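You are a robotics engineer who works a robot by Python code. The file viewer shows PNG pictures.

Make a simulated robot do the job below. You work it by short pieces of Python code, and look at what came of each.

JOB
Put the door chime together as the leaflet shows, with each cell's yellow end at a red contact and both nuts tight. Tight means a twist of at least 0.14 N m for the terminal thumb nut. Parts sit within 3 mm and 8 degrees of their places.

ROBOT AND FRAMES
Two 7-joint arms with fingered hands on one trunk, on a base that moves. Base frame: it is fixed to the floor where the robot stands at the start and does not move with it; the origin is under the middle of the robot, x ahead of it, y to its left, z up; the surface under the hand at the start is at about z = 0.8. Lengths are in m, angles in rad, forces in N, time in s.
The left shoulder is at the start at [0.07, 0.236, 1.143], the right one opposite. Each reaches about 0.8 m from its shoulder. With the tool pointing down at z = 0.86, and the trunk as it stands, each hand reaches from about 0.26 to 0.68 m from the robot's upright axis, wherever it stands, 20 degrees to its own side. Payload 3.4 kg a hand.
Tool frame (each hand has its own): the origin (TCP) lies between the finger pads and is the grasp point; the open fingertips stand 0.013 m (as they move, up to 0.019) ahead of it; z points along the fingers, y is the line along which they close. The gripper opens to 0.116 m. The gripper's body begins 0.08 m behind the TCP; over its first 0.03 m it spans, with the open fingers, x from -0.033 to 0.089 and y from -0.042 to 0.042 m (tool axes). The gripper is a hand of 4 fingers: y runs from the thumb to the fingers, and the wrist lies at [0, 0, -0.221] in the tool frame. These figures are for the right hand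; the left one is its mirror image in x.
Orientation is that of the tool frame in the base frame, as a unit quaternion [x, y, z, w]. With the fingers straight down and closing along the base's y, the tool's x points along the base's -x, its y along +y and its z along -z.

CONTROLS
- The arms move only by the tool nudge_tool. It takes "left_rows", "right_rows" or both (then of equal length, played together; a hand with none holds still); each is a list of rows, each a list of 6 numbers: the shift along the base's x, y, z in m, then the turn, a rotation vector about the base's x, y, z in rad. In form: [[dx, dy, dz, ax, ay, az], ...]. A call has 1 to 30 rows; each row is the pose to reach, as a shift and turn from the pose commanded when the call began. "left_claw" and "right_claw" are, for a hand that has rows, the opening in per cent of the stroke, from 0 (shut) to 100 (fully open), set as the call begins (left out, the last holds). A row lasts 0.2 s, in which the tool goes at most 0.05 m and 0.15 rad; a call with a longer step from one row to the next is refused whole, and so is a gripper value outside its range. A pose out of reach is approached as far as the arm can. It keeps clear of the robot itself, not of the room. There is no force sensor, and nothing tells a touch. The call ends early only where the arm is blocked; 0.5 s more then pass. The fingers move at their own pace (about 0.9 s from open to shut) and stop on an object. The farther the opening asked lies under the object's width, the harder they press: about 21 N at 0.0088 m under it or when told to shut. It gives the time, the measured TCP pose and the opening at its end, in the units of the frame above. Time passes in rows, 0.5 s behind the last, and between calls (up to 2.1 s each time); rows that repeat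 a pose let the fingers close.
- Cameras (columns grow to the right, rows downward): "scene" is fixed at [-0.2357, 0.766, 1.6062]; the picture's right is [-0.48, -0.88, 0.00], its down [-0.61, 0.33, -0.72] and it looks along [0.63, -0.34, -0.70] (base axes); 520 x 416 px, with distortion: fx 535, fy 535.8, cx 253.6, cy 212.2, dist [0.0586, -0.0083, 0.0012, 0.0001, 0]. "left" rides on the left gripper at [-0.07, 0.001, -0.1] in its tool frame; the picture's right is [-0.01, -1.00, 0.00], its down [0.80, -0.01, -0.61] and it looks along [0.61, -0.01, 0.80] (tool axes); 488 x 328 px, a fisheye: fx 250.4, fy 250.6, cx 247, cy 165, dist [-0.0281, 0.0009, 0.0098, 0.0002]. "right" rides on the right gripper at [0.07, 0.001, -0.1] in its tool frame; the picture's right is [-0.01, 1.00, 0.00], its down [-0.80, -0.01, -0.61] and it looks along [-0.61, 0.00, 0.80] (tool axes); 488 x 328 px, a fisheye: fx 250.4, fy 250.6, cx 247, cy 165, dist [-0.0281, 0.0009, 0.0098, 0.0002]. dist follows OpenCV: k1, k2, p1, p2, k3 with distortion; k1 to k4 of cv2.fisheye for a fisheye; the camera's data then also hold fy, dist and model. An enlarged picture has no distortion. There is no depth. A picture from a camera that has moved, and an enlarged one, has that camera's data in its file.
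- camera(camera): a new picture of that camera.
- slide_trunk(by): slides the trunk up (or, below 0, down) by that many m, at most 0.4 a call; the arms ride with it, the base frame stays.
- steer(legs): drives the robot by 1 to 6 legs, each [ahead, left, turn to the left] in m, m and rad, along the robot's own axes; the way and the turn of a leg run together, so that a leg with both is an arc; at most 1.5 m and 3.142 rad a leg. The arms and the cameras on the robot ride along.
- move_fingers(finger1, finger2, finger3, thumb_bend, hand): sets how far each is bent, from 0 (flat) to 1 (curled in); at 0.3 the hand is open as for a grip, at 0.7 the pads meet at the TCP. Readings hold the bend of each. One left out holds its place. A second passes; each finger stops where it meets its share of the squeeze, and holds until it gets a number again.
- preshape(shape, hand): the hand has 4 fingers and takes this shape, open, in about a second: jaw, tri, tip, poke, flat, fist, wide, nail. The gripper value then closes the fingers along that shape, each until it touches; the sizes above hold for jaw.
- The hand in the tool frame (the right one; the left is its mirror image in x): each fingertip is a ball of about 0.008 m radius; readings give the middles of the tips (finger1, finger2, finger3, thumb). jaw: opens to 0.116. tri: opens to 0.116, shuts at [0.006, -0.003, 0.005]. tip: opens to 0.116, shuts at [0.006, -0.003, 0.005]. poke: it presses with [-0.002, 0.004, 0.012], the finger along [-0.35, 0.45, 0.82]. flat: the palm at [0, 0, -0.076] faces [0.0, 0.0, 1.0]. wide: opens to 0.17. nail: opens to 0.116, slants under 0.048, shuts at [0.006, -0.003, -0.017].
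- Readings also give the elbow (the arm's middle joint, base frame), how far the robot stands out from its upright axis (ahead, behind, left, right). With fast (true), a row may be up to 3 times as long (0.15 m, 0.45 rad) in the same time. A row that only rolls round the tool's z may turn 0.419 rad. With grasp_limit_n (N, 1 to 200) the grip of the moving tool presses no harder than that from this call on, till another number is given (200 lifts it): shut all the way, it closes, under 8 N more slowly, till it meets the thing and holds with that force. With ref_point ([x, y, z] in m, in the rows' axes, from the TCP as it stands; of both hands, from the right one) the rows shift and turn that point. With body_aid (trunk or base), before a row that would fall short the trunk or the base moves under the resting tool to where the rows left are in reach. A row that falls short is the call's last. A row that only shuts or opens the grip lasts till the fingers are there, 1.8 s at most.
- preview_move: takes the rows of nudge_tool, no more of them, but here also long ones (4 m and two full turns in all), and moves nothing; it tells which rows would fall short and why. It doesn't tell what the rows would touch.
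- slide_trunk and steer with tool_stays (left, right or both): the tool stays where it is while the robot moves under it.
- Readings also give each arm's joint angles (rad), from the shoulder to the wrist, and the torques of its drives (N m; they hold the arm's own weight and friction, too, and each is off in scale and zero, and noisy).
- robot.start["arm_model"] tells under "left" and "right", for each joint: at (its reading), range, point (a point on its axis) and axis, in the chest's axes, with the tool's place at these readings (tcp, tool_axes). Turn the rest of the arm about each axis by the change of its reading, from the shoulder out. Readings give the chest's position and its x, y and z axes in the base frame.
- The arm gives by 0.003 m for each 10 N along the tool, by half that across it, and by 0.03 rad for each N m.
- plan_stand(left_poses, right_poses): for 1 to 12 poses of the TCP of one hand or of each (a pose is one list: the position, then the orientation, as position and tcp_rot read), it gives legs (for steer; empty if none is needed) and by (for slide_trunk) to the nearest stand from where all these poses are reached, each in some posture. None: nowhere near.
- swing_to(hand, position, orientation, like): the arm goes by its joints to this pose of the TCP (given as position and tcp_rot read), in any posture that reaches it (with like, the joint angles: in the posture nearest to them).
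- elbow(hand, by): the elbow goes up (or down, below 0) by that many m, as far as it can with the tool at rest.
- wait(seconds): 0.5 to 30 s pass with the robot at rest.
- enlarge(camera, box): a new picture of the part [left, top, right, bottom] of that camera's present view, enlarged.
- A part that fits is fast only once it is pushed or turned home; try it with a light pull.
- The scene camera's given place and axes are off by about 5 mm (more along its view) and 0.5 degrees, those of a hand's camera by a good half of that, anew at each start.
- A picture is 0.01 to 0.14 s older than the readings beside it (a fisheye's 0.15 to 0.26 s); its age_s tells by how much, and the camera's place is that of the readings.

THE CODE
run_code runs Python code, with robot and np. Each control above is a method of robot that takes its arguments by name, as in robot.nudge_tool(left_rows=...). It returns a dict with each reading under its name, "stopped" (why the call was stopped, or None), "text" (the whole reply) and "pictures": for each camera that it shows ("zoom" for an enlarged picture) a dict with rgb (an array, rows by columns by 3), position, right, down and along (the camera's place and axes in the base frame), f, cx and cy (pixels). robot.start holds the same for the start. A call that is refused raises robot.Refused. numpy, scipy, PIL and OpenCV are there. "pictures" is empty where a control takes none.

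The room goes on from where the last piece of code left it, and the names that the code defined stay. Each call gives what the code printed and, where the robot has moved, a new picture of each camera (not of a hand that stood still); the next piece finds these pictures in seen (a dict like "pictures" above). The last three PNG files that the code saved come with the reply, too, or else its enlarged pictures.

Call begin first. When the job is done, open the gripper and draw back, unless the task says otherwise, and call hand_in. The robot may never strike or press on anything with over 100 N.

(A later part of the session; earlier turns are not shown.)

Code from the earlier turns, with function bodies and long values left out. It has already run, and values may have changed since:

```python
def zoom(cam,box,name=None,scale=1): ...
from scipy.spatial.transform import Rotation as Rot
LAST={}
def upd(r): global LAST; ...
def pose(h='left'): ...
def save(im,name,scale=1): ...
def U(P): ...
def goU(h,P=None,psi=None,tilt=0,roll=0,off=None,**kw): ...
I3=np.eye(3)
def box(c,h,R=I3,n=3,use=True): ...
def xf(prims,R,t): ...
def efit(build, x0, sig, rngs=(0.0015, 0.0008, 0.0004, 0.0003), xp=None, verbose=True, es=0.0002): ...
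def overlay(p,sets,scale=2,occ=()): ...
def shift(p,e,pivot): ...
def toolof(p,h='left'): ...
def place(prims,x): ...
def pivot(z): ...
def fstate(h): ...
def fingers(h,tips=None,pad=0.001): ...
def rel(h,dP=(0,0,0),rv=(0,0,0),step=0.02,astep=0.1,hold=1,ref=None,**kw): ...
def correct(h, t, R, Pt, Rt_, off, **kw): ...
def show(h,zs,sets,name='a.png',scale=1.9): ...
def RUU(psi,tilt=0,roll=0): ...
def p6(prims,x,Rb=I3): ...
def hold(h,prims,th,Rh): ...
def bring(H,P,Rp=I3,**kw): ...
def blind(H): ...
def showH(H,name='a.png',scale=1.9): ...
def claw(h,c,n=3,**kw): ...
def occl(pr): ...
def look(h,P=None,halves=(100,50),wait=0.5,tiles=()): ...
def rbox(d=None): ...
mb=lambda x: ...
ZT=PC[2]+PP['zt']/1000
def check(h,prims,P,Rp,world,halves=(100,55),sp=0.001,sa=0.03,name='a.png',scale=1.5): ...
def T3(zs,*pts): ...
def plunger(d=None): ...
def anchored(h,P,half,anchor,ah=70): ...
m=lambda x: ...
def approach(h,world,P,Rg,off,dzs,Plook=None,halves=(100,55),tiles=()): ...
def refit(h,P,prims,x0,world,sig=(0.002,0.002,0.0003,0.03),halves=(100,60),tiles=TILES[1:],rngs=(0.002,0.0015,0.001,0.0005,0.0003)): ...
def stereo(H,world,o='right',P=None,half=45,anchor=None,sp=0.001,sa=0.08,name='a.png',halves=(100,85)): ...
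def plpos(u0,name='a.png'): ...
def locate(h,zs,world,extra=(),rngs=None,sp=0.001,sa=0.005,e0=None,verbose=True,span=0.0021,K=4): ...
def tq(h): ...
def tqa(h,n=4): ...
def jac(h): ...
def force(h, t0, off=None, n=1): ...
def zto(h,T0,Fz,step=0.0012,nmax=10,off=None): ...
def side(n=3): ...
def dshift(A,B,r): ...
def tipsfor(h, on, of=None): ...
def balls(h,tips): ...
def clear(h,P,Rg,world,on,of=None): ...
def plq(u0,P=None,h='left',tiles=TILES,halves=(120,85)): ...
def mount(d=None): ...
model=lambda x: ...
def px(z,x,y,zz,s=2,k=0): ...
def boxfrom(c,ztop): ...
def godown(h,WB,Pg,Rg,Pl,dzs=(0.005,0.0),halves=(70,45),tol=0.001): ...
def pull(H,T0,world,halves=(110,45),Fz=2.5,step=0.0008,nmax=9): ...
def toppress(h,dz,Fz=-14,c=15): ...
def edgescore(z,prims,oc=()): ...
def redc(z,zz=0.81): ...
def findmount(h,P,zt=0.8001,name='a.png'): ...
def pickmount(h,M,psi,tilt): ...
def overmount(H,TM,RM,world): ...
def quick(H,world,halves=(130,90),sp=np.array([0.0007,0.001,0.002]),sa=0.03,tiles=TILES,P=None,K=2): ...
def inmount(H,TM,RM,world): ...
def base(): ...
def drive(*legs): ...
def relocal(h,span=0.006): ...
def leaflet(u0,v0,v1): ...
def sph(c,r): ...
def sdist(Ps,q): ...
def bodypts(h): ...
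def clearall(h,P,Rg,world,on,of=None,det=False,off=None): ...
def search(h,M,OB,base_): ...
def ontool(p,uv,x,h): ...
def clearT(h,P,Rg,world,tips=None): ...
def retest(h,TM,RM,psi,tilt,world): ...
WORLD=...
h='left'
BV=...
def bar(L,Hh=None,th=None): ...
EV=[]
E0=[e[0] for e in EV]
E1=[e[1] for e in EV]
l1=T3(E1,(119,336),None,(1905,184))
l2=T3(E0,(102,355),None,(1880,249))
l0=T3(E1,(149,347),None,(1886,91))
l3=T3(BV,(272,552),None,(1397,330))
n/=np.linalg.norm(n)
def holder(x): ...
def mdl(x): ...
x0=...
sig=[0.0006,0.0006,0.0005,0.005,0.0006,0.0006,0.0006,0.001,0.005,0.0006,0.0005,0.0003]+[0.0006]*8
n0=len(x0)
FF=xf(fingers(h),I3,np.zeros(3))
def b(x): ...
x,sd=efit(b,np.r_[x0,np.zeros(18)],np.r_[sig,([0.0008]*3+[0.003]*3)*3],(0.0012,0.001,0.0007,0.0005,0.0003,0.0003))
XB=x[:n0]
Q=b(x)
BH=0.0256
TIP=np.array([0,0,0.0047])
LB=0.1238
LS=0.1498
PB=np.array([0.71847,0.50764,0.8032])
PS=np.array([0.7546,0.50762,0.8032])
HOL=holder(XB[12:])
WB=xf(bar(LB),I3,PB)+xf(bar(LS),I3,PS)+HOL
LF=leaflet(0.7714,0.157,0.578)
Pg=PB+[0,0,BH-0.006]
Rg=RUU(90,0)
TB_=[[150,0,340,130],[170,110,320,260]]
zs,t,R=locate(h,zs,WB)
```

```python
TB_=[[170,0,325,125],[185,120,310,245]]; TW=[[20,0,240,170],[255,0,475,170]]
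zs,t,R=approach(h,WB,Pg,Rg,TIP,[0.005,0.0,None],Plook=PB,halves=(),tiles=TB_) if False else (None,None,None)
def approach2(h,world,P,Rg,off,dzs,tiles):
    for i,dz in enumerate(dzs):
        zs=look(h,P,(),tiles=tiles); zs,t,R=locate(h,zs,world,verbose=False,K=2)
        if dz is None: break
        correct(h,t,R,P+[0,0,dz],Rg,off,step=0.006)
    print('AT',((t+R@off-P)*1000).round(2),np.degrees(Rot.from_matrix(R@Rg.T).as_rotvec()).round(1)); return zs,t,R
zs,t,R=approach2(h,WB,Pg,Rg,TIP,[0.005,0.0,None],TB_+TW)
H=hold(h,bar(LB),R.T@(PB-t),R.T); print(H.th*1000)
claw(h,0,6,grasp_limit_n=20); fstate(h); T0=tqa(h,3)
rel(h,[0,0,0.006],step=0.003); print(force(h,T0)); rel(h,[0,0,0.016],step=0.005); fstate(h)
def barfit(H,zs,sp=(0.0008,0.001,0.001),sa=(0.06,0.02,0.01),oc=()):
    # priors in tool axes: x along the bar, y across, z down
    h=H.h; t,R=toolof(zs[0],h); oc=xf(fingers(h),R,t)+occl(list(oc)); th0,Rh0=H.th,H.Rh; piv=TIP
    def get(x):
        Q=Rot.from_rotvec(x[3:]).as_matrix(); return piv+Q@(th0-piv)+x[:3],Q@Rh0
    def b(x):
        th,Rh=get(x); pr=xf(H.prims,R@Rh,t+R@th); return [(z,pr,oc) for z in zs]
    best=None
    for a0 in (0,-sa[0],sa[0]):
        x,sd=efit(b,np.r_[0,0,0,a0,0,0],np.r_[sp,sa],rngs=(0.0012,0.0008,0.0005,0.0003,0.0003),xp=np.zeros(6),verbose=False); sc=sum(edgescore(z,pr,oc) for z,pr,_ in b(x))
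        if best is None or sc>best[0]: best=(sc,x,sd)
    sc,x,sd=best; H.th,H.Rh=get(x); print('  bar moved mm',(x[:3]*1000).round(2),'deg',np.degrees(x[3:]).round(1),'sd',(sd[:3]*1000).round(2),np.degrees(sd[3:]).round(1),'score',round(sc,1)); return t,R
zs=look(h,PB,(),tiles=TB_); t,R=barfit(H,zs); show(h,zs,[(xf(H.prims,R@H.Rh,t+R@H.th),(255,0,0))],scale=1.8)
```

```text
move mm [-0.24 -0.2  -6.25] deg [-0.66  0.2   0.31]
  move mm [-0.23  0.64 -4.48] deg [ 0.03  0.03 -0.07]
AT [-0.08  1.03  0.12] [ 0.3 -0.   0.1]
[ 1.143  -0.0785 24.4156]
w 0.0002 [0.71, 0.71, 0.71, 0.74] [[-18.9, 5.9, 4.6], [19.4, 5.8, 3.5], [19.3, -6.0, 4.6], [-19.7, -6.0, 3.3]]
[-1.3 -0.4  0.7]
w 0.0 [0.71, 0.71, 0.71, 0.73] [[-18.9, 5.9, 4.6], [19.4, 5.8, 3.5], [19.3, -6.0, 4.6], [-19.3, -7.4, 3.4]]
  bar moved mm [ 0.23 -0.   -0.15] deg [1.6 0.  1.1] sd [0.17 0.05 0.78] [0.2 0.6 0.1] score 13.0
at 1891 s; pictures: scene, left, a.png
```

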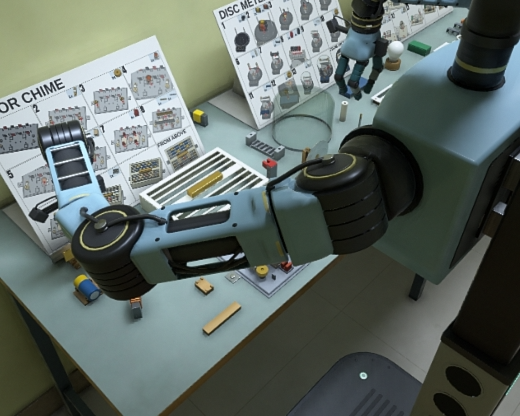

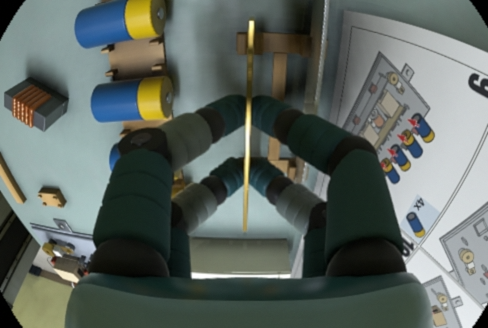

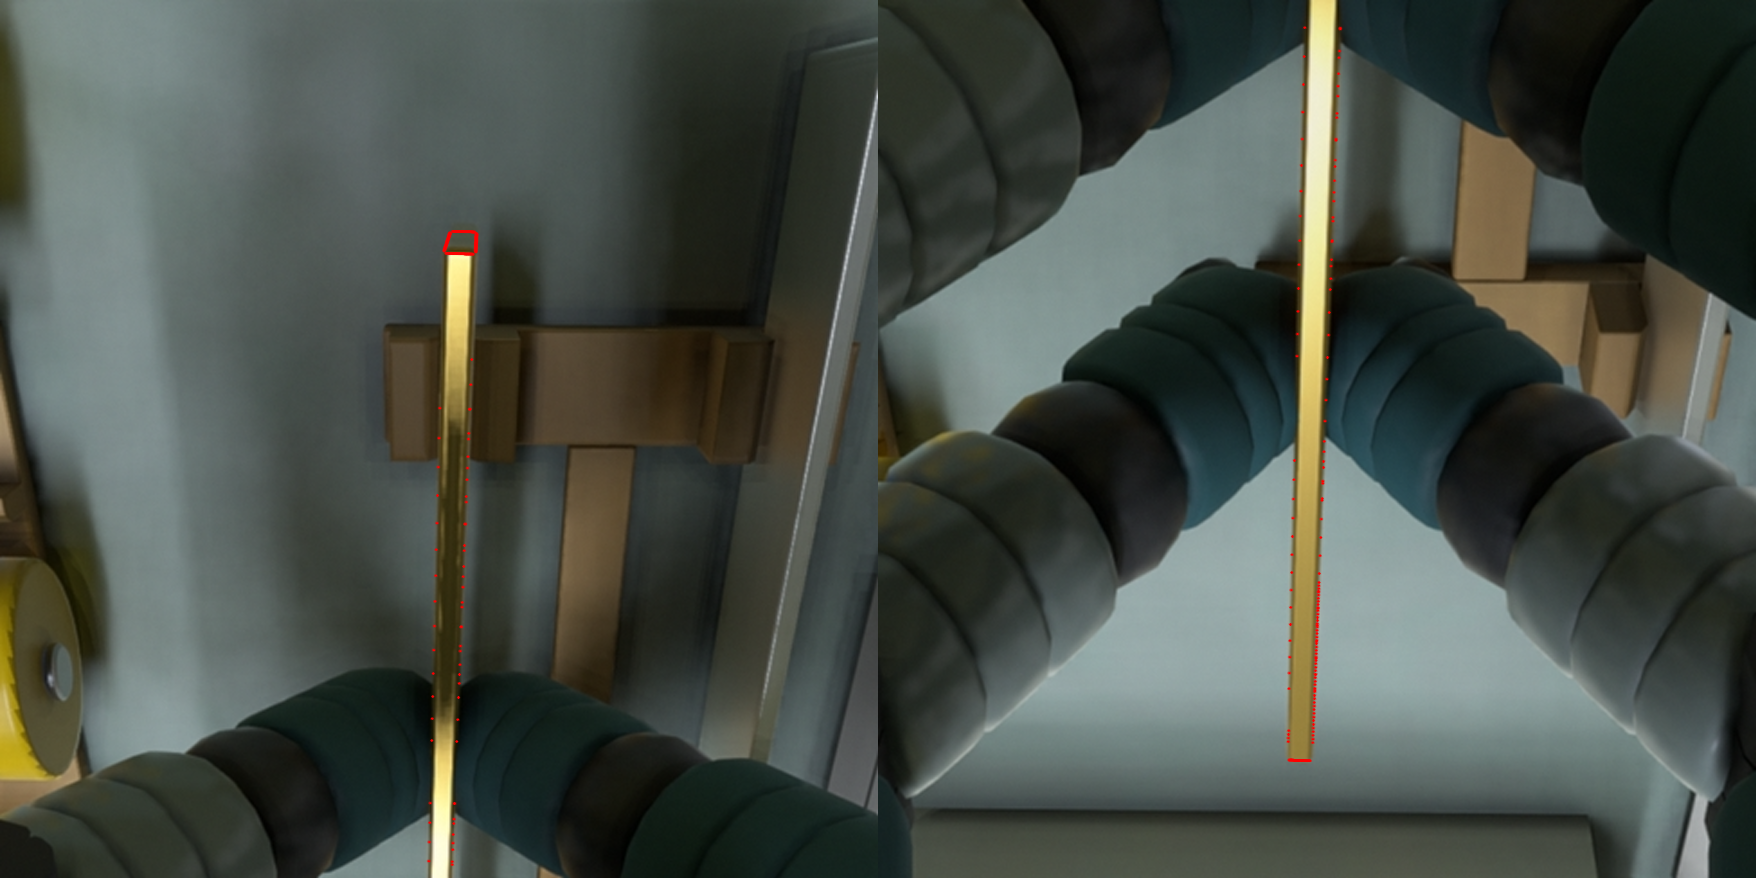

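```python
def barsense(H,world,sp=(0.0005,0.0007,0.0005),sa=(0.03,0.008,0.008),name=None):
    h=H.h; zs=look(h,None,(),tiles=TB_+TW); zs,t,R=locate(h,zs,world,extra=xf(H.prims,H.Rh,H.th),verbose=False,sa=0.007,K=2)
    t,R=barfit(H,zs[:2],sp,sa,oc=world); H.zs,H.t,H.R=zs[:2],t,R; H.P=t+R@H.th; H.Rp=R@H.Rh; H.world=world
    L=H.prims[0]['h'][1]; print('BAR',(H.P*1000).round(2),Rot.from_matrix(H.Rp).as_euler('xyz',degrees=True).round(1),'ends',((H.P+H.Rp[:,1]*L)*1000).round(1),((H.P-H.Rp[:,1]*L)*1000).round(1))
    if name: showH(H,name,1.7)
TBk=np.array([0.4878,0.2376,ZT+0.0054])
rel(h,[0,0,0.03],step=0.01); rel(h,[-0.05,0,0.05],step=0.015); goU(h,[0.50,0.42,0.93],90,0,step=0.02); goU(h,TBk+[0,0,0.11],90,0,step=0.02); print(LAST['left_joint angles'])
blind(H); bring(H,TBk+[0,0,0.04],I3,step=0.01); barsense(H,WORLD,sp=(0.0008,0.001,0.0008),sa=(0.05,0.01,0.01))
bring(H,TBk+[0,0,0.022],I3,step=0.005); barsense(H,WORLD,name='a.png')
```

```text
[1.175, 0.597, -1.353, 2.257, -1.836, 1.763, 1.6]
  move mm [ -2.37   1.5  -45.05] deg [0.51 1.62 0.95]
  bar moved mm [-0.49 -0.2  -0.98] deg [-1.1 -0.3  0.2] sd [0.03 0.05 0.15] [0.2 0.1 0.1] score 16.0
BAR [486.6  237.88 852.79] [ 0.6  0.5 -0. ] ends [486.6 299.8 853.4] [486.6 176.  852.1]
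  move mm [  1.2   -0.28 -19.09] deg [-0.61 -0.45  0.03]
  bar moved mm [-0.01 -0.11 -0.13] deg [ 1.3 -0.1 -0.1] sd [0.04 0.05 0.15] [0.2 0.1 0.1] score 15.9
BAR [487.71 237.59 834.56] [ 0.2 -1.1 -0. ] ends [487.7 299.5 834.8] [487.7 175.7 834.3]
at 1903 s; pictures: scene, left, a.png
```

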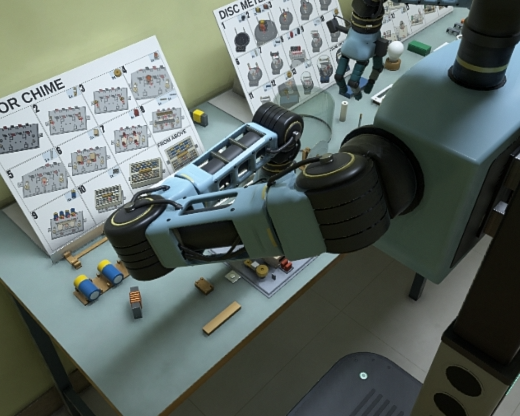

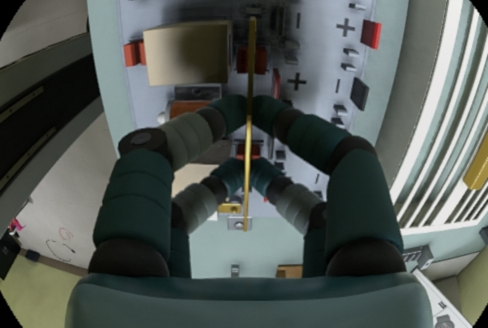

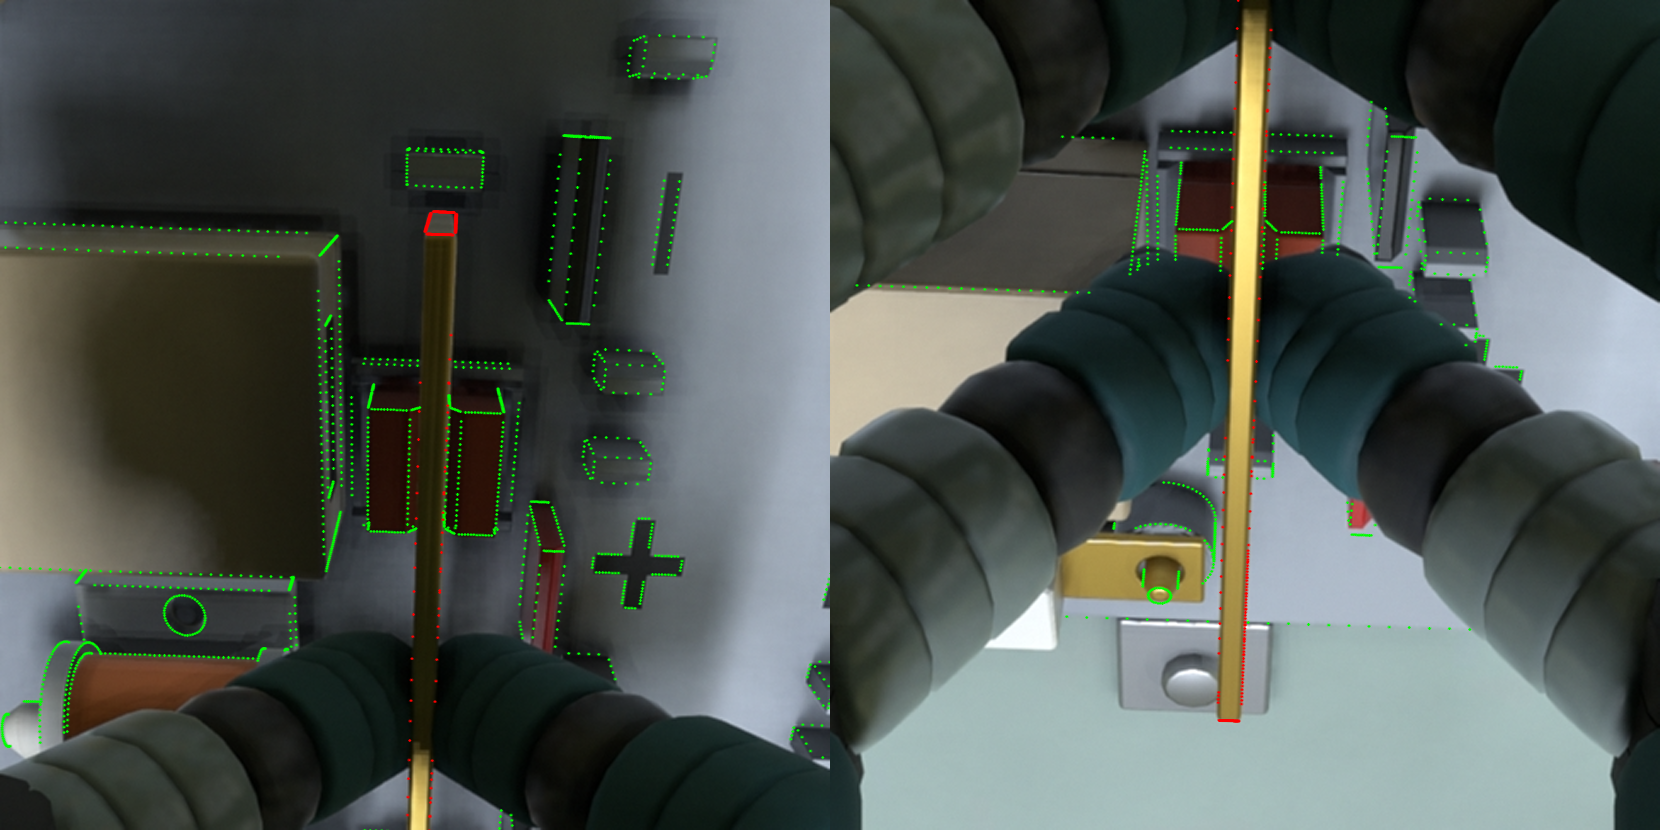

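```python
def barin(H,TT,zs_,world):
    h=H.h; bring(H,TT+[0,0,0.0135],I3,step=0.004); barsense(H,world); T0=tqa(h)
    for dz in zs_:
        d=TT+[0,0,dz]-H.P; rv=Rot.from_matrix(H.Rp.T).as_rotvec()*[1,0,1]; rel(h,d,rv,step=0.002); F=force(h,T0,n=2); print(F); barsense(H,world)
        if F[2]<-3.5: break
    showH(H,'a.png',1.5); return T0
T0=barin(H,TBk,(0.0095,0.0065,0.004),WORLD)
```

```text
move mm [ 0.09  0.01 -9.36] deg [-0.2   1.08  0.  ]
  bar moved mm [-0.02  0.07 -0.04] deg [-1.3 -0.1  0.1] sd [0.03 0.05 0.15] [0.2 0.1 0.1] score 15.8
BAR [487.77 237.63 825.36] [-0.3  1.  -0.1] ends [487.8 299.5 825. ] [487.7 175.7 825.7]
[0.2 0.1 0.8]
  bar moved mm [-0.01  0.16  0.06] deg [-0.1  0.1 -0.2] sd [0.04 0.05 0.15] [0.2 0.1 0.1] score 15.9
BAR [487.25 237.49 820.85] [0.  1.5 0.1] ends [487.1 299.4 820.9] [487.4 175.6 820.8]
[ 0.6 -0.3  0.2]
  bar moved mm [ 0.04 -0.02  0.03] deg [0. 0. 0.] sd [0.03 0.05 0.14] [0.2 0.1 0.1] score 16.0
BAR [487.91 237.97 818.69] [0.1 1.6 0.1] ends [487.8 299.9 818.8] [488.  176.1 818.6]
[0.9 0.1 0.1]
  bar moved mm [-0.02 -0.08 -0.12] deg [-0.4 -0.1 -0.2] sd [0.04 0.05 0.15] [0.3 0.1 0.1] score 15.9
BAR [487.79 238.21 815.99] [-0.  2. -0.] ends [487.8 300.1 816. ] [487.7 176.3 816. ]
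at 1914 s; pictures: scene, left, a.png
```

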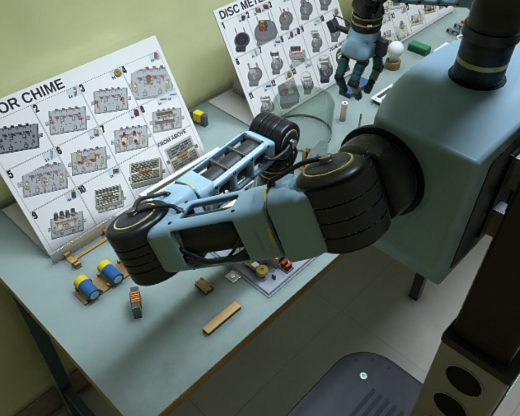

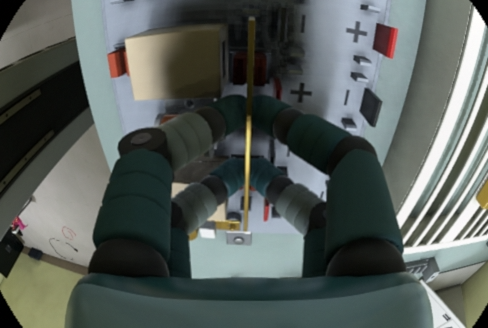

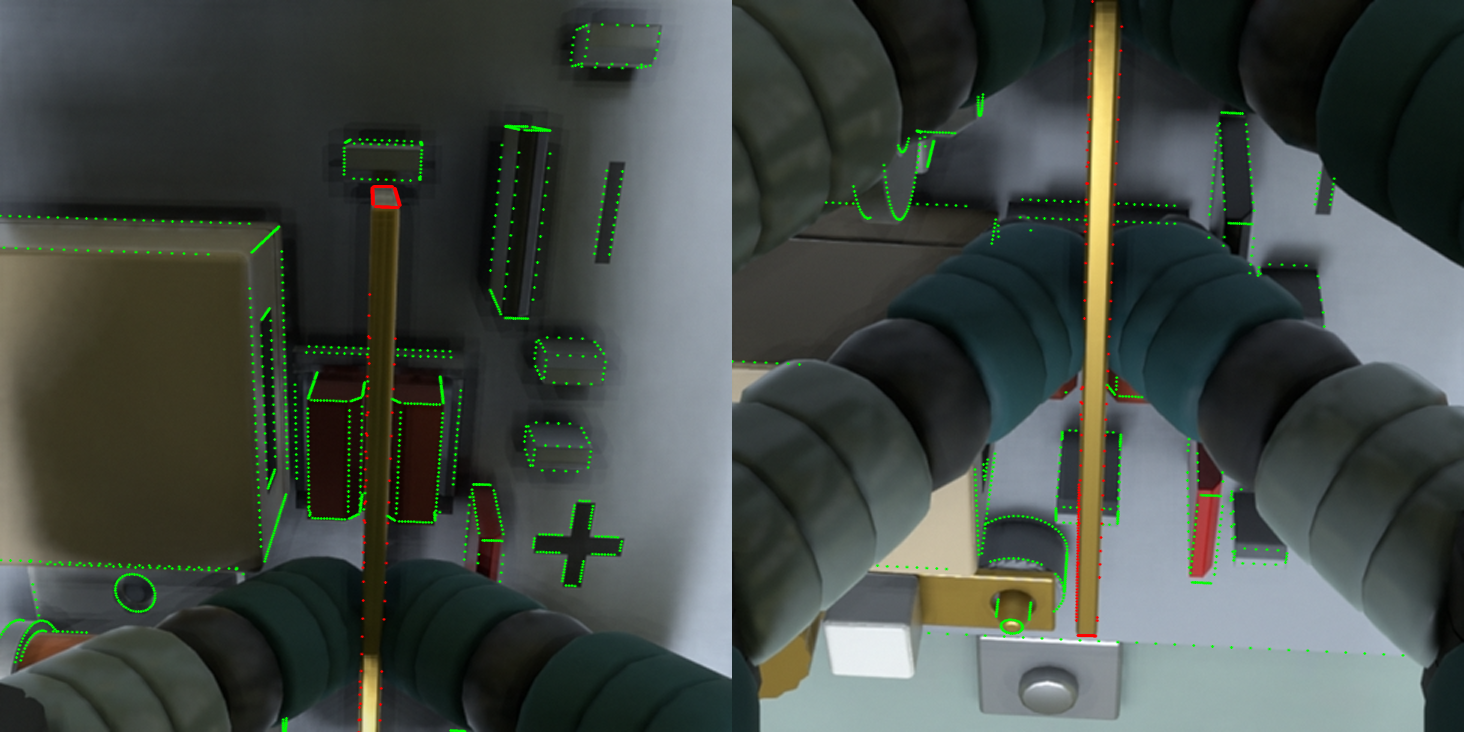

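```python
rel(h,[0,-0.0003,-0.0018],step=0.001); print(force(h,T0,n=2))
claw(h,4,5,grasp_limit_n=20); fstate(h); print(force(h,T0,n=2))
rel(h,[0,0,0.018],step=0.003)
zs=look(h,None,(),tiles=TB_+TW); zs,t,R=locate(h,zs,WORLD+occl(xf(bar(LB),I3,TBk)),verbose=False,sa=0.007,K=2)
def barcheck(zs,L,TT,world,name='a.png'):
    t,R=toolof(zs[0],h); oc=xf(fingers(h),R,t)+occl(world)
    x,sd=efit(lambda x:[(z,p6(bar(L),x),oc) for z in zs],np.r_[TT,0,0,0],[0.0005,0.001,0.002,0.015,0.02,0.005],rngs=(0.0015,0.001,0.0005,0.0003,0.0003),verbose=False)
    print('BAR off',((x[:3]-TT)*1000).round(2),np.degrees(x[3:]).round(1),'sd',(sd[:3]*1000).round(2)); show(h,zs,[(world,(0,255,0)),(p6(bar(L),x),(255,0,0))],name,1.4); return x
x=barcheck(zs[:2],LB,TBk,WORLD); print((t+R@TIP-TBk)*1000)
```

```text
[-0.   0.1  0.4]
w 0.005 [0.7, 0.7, 0.7, 0.68] [[-18.7, 7.6, 3.6], [18.5, 8.8, 4.3], [19.1, -8.3, 4.9], [-20.0, -8.6, 4.2]]
[ 2.3  0.2 -1.6]
BAR off [-0.11 -0.39  0.47] [ 0.4  0.4 -0.1] sd [0.05 0.06 0.16]
[-0.1789  1.2721 38.969 ]
at 1921 s; pictures: scene, left, a.png
```

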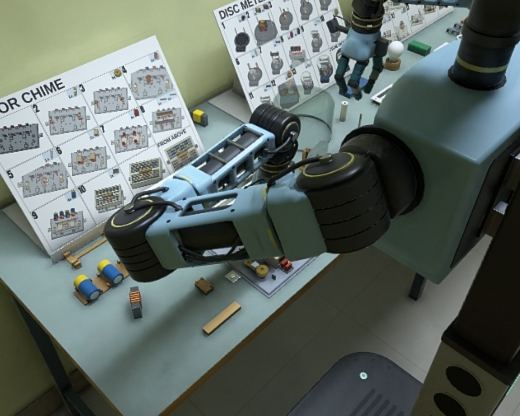

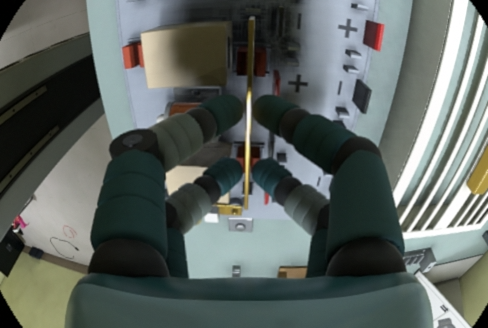

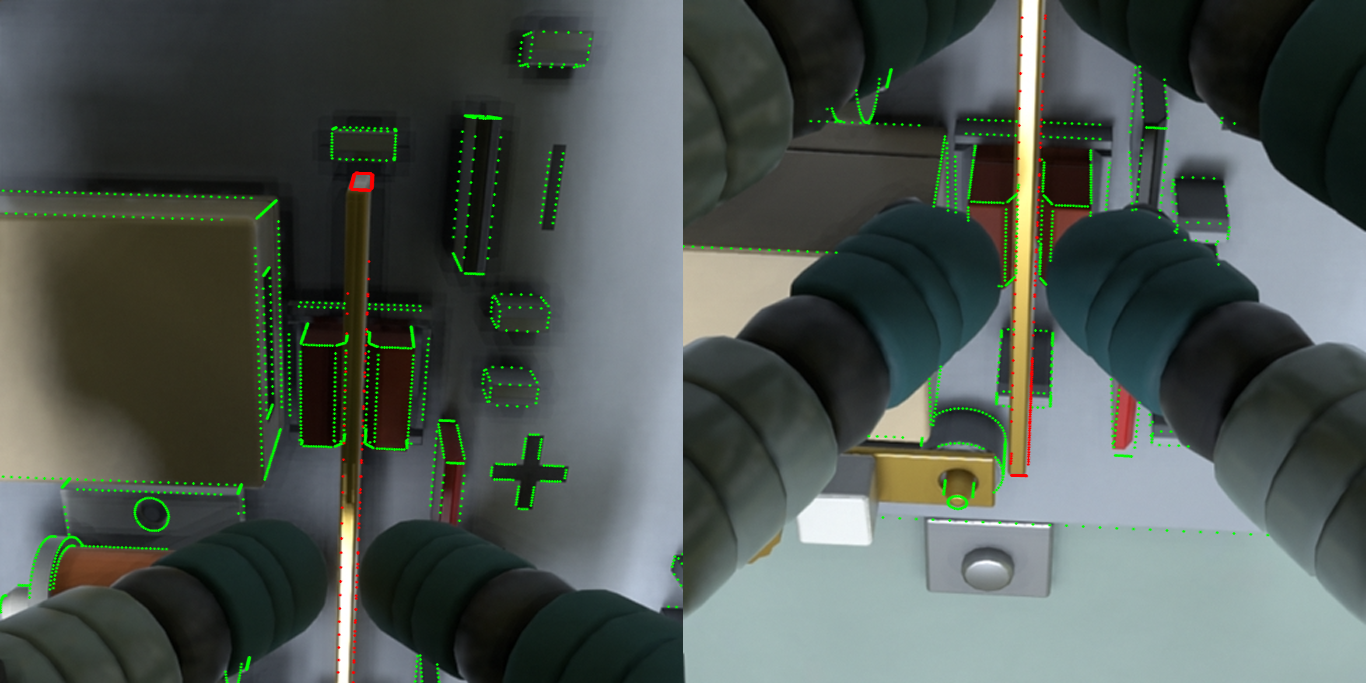

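```python
def barpress(h,TT,L,world,roll=0):
    claw(h,0,5,grasp_limit_n=25); T0=tqa(h,3); rel(h,[0,0,-0.003],step=0.002); zto(h,T0,-18,step=0.002,nmax=9,off=TIP); fstate(h)
    rel(h,[0,0,0.010],step=0.003); claw(h,6,4,grasp_limit_n=12)
    Wd=world+xf(bar(L),I3,TT); Pg=TT+[0,0,BH-0.0025]
    zs,t,R=approach2(h,Wd,Pg,RUU(90,0,roll),TIP,[0.006,0,None],TB_+TW)
    claw(h,0,6); T0=tqa(h); up=0
    for i in range(5):
        rel(h,[0,0,0.0008],step=0.001); up+=0.0008; F=force(h,T0,n=3,off=TIP); print(F)
        if F[2]>3: break
    zs=look(h,None,(),tiles=TB_+TW); zs,t,R=locate(h,zs,world+occl(xf(bar(L),I3,TT)),verbose=False,sa=0.007,K=2); print('up',up,'tip',((t+R@TIP-Pg)*1000).round(2)); barcheck(zs[:2],L,TT,world,'b.png')
    rel(h,[0,0,-up-0.0005],step=0.0015); claw(h,4,5); rel(h,[0,0,0.02],step=0.003)
    zs=look(h,None,(),tiles=TB_+TW); zs,t,R=locate(h,zs,world+occl(xf(bar(L),I3,TT)),verbose=False,sa=0.007,K=2); return barcheck(zs[:2],L,TT,world)
x=barpress(h,TBk+[0,0,0.0003],LB,WORLD)
```

```text
-2.0 [ 0.4 -0.3 -0.9] [488.4 239.3 849.1]
   -4.0 [ 0.4 -0.3 -2. ] [488.7 238.2 849. ]
   -6.0 [ 0.3  0.2 -4.2] [489.4 237.6 849.1]
   -8.0 [ 0.4 -0.3 -8.2] [488.7 237.7 847.9]
   -10.0 [  0.7  -0.3 -12.5] [488.5 237.6 847.5]
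   -12.0 [  0.9  -0.6 -19.7] [488.7 237.3 847.7]
w 0.0 [0.72, 0.72, 0.71, 0.72] [[-18.9, 4.2, 4.8], [18.8, 3.3, 3.1], [19.0, -5.7, 4.4], [-18.9, -4.2, 3.1]]
  move mm [ 0.53 -0.36 -4.05] deg [-0.08 -2.02 -1.  ]
  move mm [ 0.28  0.27 -6.51] deg [ 0.   -0.07  0.03]
AT [0.46 0.08 0.35] [0.1 0.2 0. ]
[-0.1 -0.  -0.2]
[0.2 0.1 0.1]
[0.5 0.2 0.1]
[0.5 0.2 0.1]
[0.6 0.3 0. ]
up 0.004 tip [0.62 0.8  2.42]
BAR off [ 0.12 -0.24  0.08] [-0.1  0.4  0.1] sd [0.07 0.12 1.94]
BAR off [-0.07  0.51 -0.03] [ 0.1  0.3 -0.1] sd [0.14 0.05 0.16]
at 1954 s; pictures: scene, left, b.png, a.png
```

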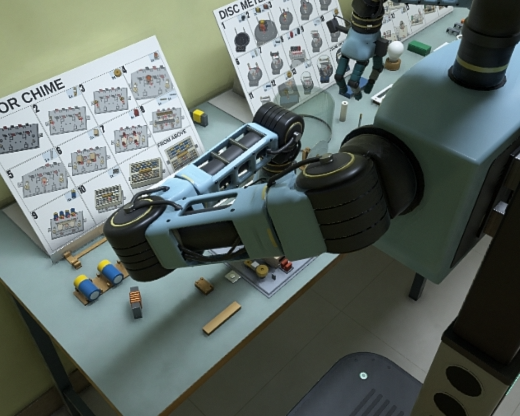

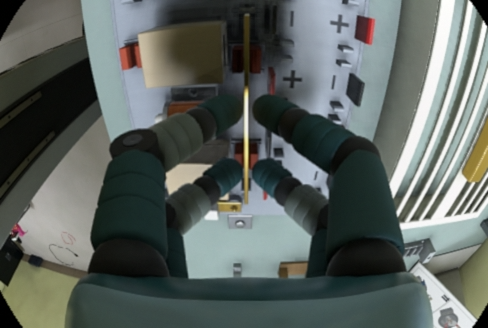

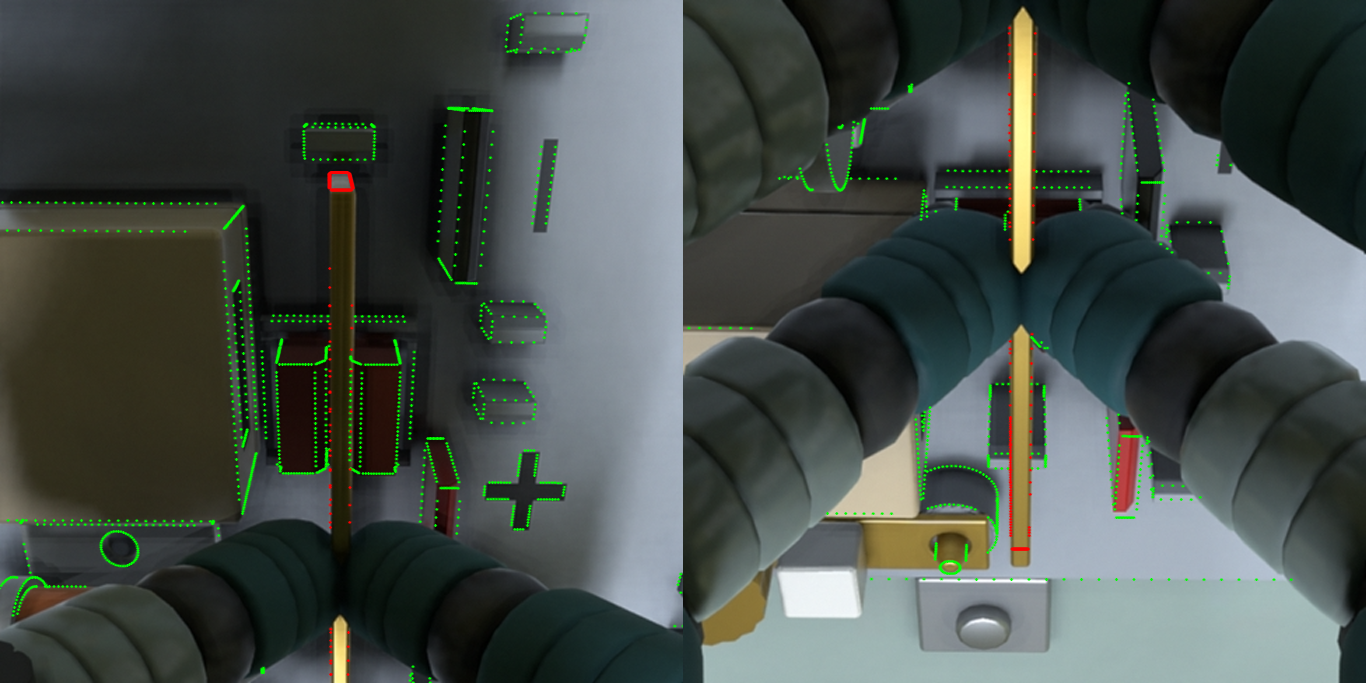

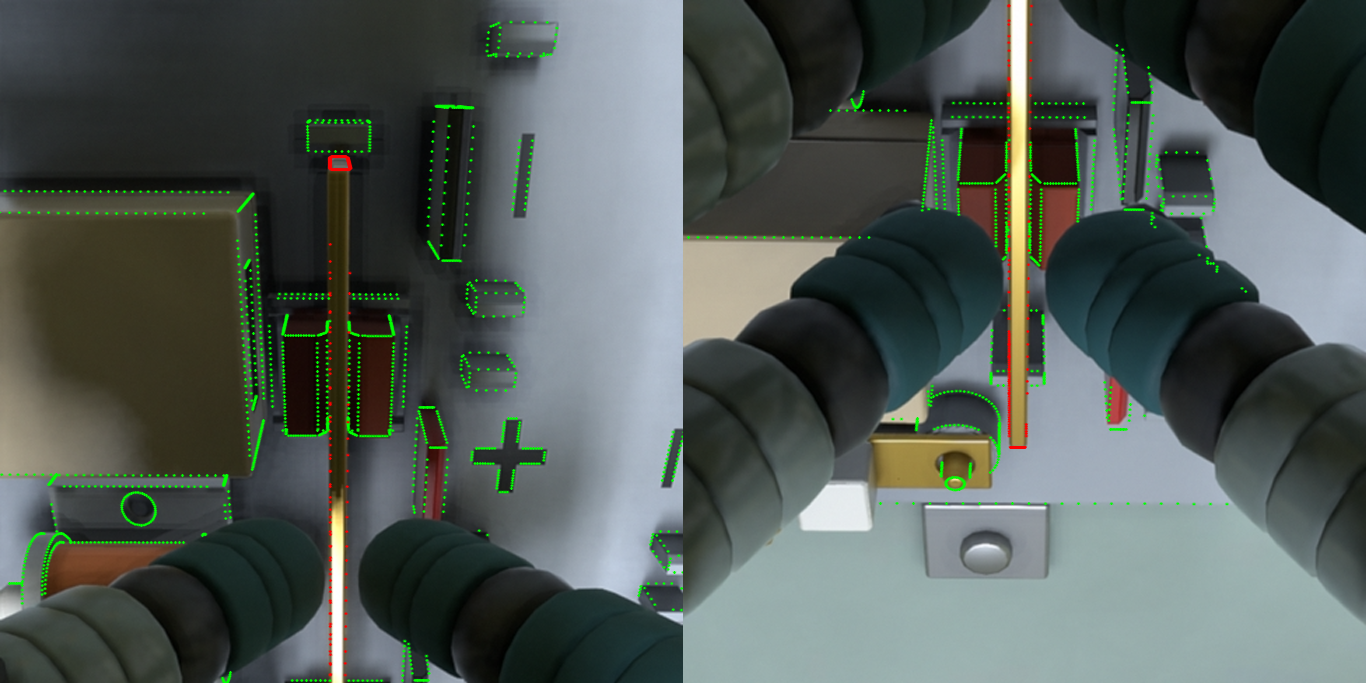

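```python
upd(robot.wait(seconds=0.5)); print((U(pose(h)[0])*1000).round(1),base()); fstate(h)
TT=TBk+[0,0,0.0003]; Wd=WORLD+xf(bar(LB),I3,TT+[0,0.0005,0])
zs,t,R=approach2(h,Wd,TT+[0,0,BH+0.0095],RUU(90,0),TIP,[0,None],TB_+TW)
claw(h,0,5,grasp_limit_n=25); T0=tqa(h,3); zto(h,T0,-28,step=0.002,nmax=11,off=TIP); upd(robot.wait(seconds=1.5))
zs=look(h,None,(),tiles=TB_+TW); zs,t,R=locate(h,zs,WORLD+occl(xf(bar(LB),I3,TT)),verbose=False,sa=0.007,K=2); barcheck(zs[:2],LB,TT,WORLD,'b.png')
rel(h,[0,0,0.018],step=0.003); claw(h,6,4,grasp_limit_n=12)
Pg=TT+[0,0,BH-0.0035]; zs,t,R=approach2(h,Wd,Pg,RUU(90,0),TIP,[0.006,0,None],TB_+TW)
claw(h,0,6); T0=tqa(h); up=0
for i in range(4):
    rel(h,[0,0,0.0008],step=0.001); up+=0.0008; F=force(h,T0,n=3,off=TIP); print(F)
    if F[2]>3: break
zs=look(h,None,(),tiles=TB_+TW); zs,t,R=locate(h,zs,WORLD+occl(xf(bar(LB),I3,TT)),verbose=False,sa=0.007,K=2); print('up',up,'tip',((t+R@TIP-Pg)*1000).round(2))
show(h,zs[:2],[(WORLD,(0,255,0)),(xf(bar(LB),I3,TT+[0,0.0005,0]),(255,0,0))],'a.png',1.4)
```

```text
[489.9 239.7 859.5] (array([0.1732, 0.1726]), np.float64(0.36))
w 0.0043 [0.69, 0.69, 0.69, 0.69] [[-19.3, 10.3, 3.7], [18.3, 9.8, 4.3], [19.0, -9.4, 3.9], [-19.1, -10.1, 4.7]]
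  move mm [-0.6  -0.79 -7.1 ] deg [ 0.29  0.17 -0.03]
AT [-0.   -0.79 -0.05] [-0.4 -0.2  0. ]
   -2.0 [ 0.1 -0.1 -1.5] [488.1 237.9 849.3]
   -4.0 [-0.2 -0.4 -1.4] [488.5 236.7 848.7]
   -6.0 [-0.2 -0.1 -5. ] [488.6 236.7 848.4]
   -8.0 [ 0.1 -0.7 -8.8] [488.9 236.7 847.9]
   -10.0 [ -0.2  -0.2 -14.3] [488.7 236.  846.4]
   -12.0 [ -0.1  -1.1 -20.7] [488.5 236.  846.2]
   -14.0 [ -0.9  -0.6 -21.9] [488.3 236.  846. ]
   -16.0 [ -1.   -1.  -27.6] [489.2 235.6 847. ]
   -18.0 [ -0.4  -0.5 -33.1] [489.7 235.5 846.7]
BAR off [ 0.01  0.52 -0.05] [0.2 0.  0.2] sd [0.31 0.05 0.15]
  move mm [-0.13  0.39 -7.8 ] deg [0.35 0.02 0.04]
  move mm [-0.45 -0.59 -5.62] deg [-0.42  0.05  0.03]
AT [-0.01 -0.12  0.62] [-0.2  0.4  0. ]
[ 0.2 -0.1  0.2]
[ 0.  -0.   0.6]
[ 0.1 -0.1 -0.1]
[-1.6  0.2  0.4]
up 0.0032 tip [-0.9  -0.29  1.89]
at 1986 s; pictures: scene, left, b.png, a.png
```

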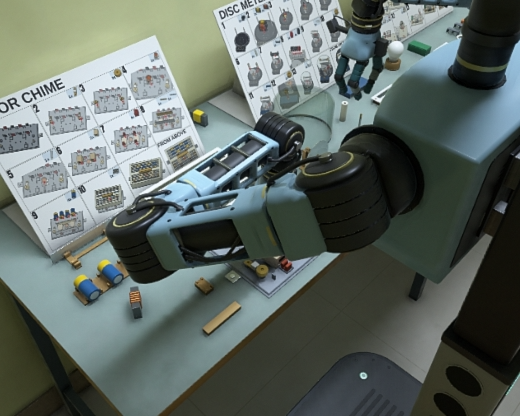

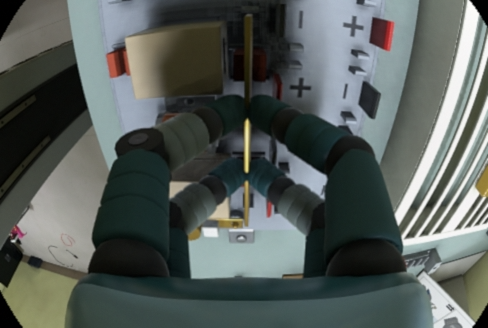

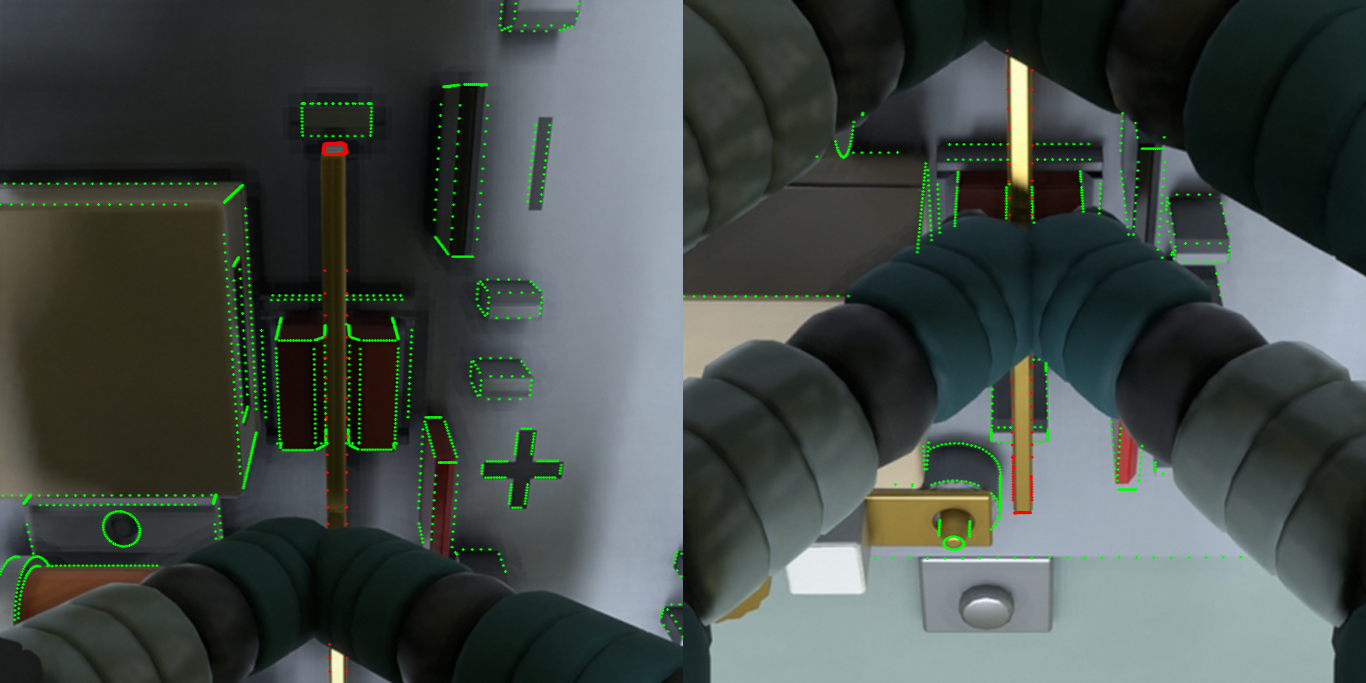

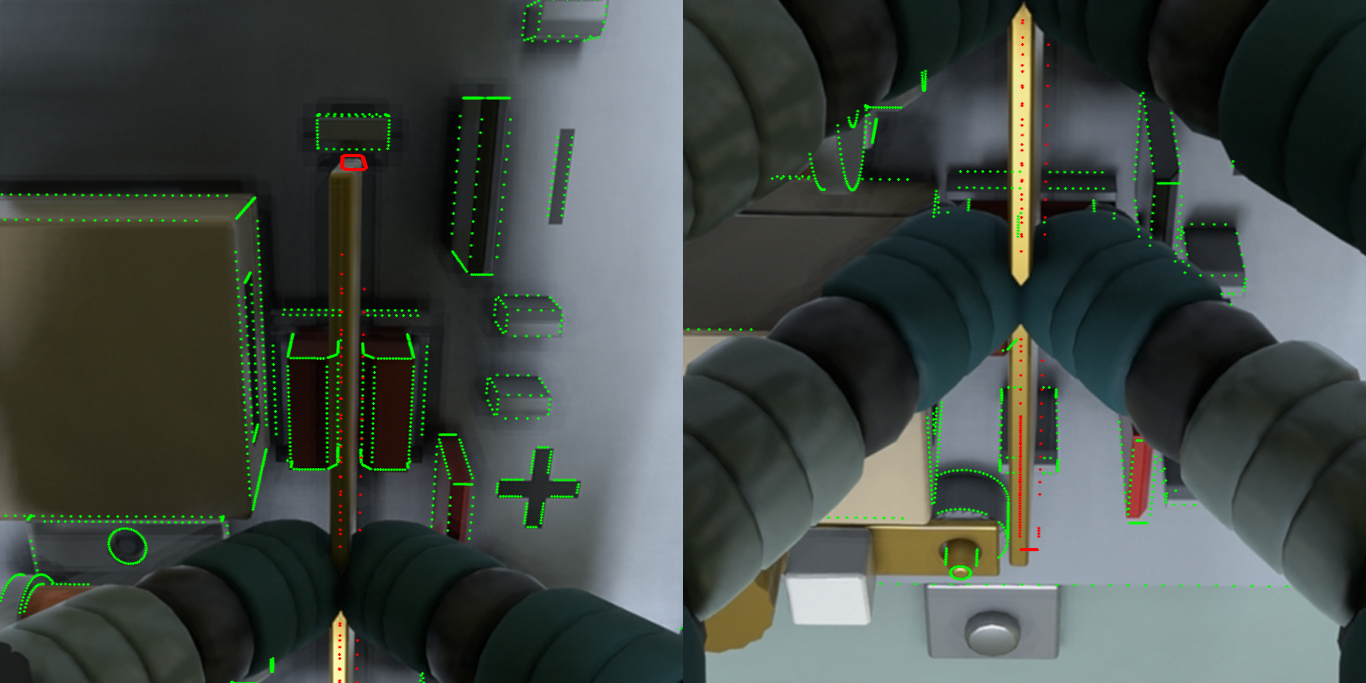

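```python
rel(h,[0.0011,-0.0003,-0.0025],step=0.001); print(force(h,T0,n=2,off=TIP))
zto(h,T0,-2.5,step=0.0008,nmax=4,off=TIP)
claw(h,4,5); rel(h,[0,0,0.022],step=0.003)
zs=look(h,None,(),tiles=TB_+TW); zs,t,R=locate(h,zs,WORLD+occl(xf(bar(LB),I3,TT)),verbose=False,sa=0.007,K=2); x=barcheck(zs[:2],LB,TT,WORLD)
```

```text
[ 0.2 -0.3 -0.4]
   -0.8 [ 0.4 -0.4  0. ] [488.2 237.1 839.3]
   -1.6 [ 0.4 -0.2 -3.1] [488.8 236.5 838.5]
BAR off [-0.03 -0.14 -0.28] [ 0.4  0.3 -0. ] sd [0.07 0.05 0.15]
at 1993 s; pictures: scene, left, a.png
```

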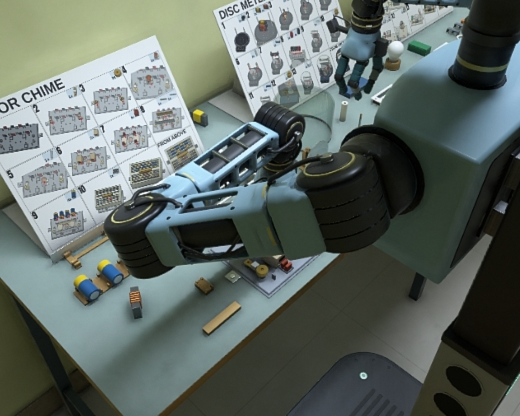

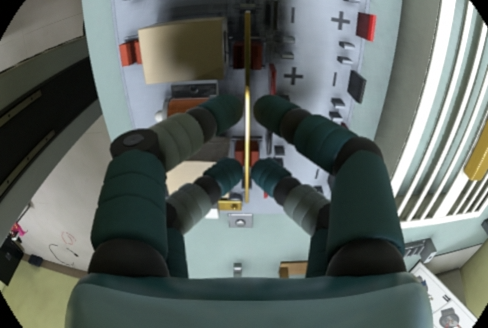

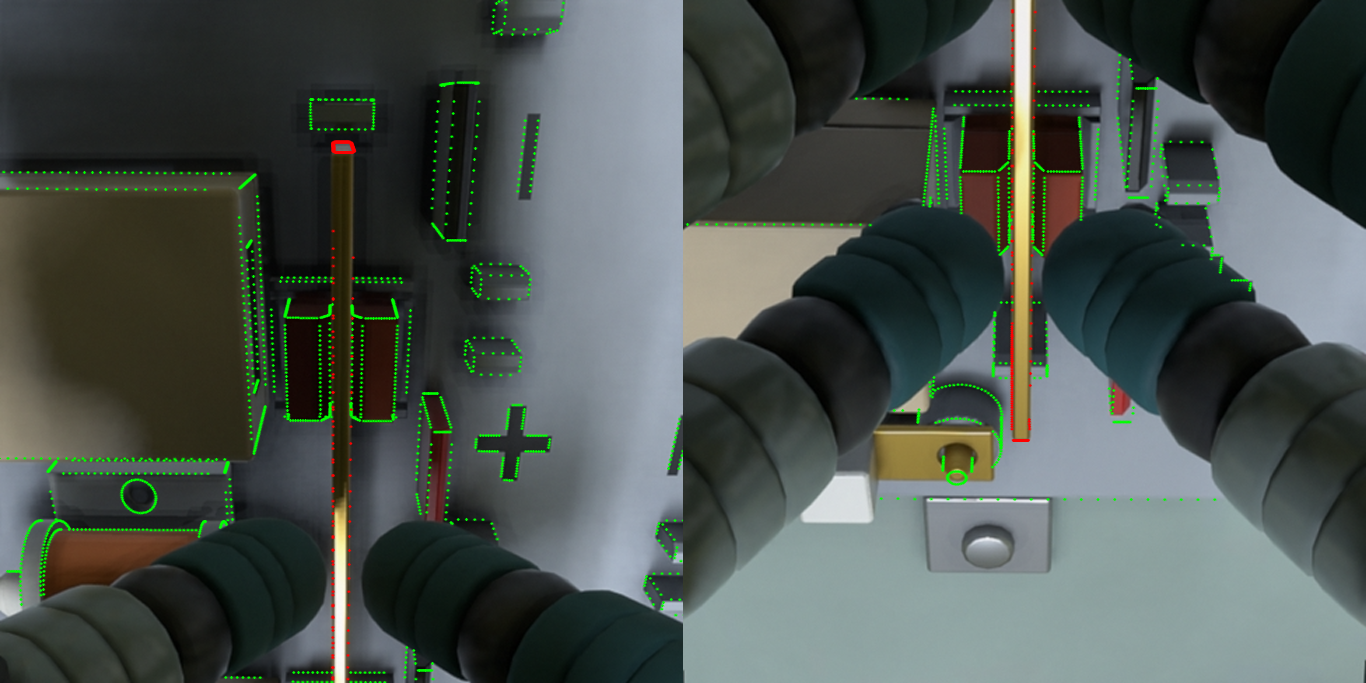

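```python
BRASS=p6(bar(LB),x); WORLD=WORLD+BRASS
rel(h,[0,0,0.07],step=0.015); claw(h,10,3,grasp_limit_n=20); goU(h,[0.55,0.45,0.93],90,0,step=0.025)
WB=xf(bar(LS),I3,PS)+HOL; Pg=PS+[0,0,BH-0.006]; Rg=RUU(90,0,8)
print([clearall(h,Pg+[0,0,dz],Rg,[LF],0.012,off=TIP) for dz in (0,0.01,0.02,0.04,0.08)])
goU(h,Pg+[-0.02,0,0.08],90,0,8,off=TIP,step=0.02); goU(h,Pg+[-0.002,0,0.035],90,0,8,off=TIP,step=0.012); print(LAST['left_joint angles'])
zs,t,R=approach2(h,WB,Pg,Rg,TIP,[0.02,0.011,None],TB_+TW); show(h,zs[:2],[(WB,(255,0,0))],scale=1.4)
zoom('scene',[0,120,170,290],'b.png',1.6);
```

```text
go err mm [-2.8 -0.7  1. ] deg [0.  0.  0.2]
[4.5, 9.6, 14.6, 24.7, 45.0]
  go err mm [ 3.3  0.5 -0.7] deg [-0.2 -0.1  0. ]
[1.138, 0.859, -1.227, 1.288, -1.895, 1.365, 0.398]
  move mm [  3.29  -0.08 -14.53] deg [-0.09  0.14 -0.23]
  move mm [-0.8   0.06 -9.68] deg [-0.17 -0.09  0.16]
AT [-0.18 -0.13 10.21] [-0.  -0.1  0.1]
at 2006 s; pictures: scene, left, a.png, b.png
```

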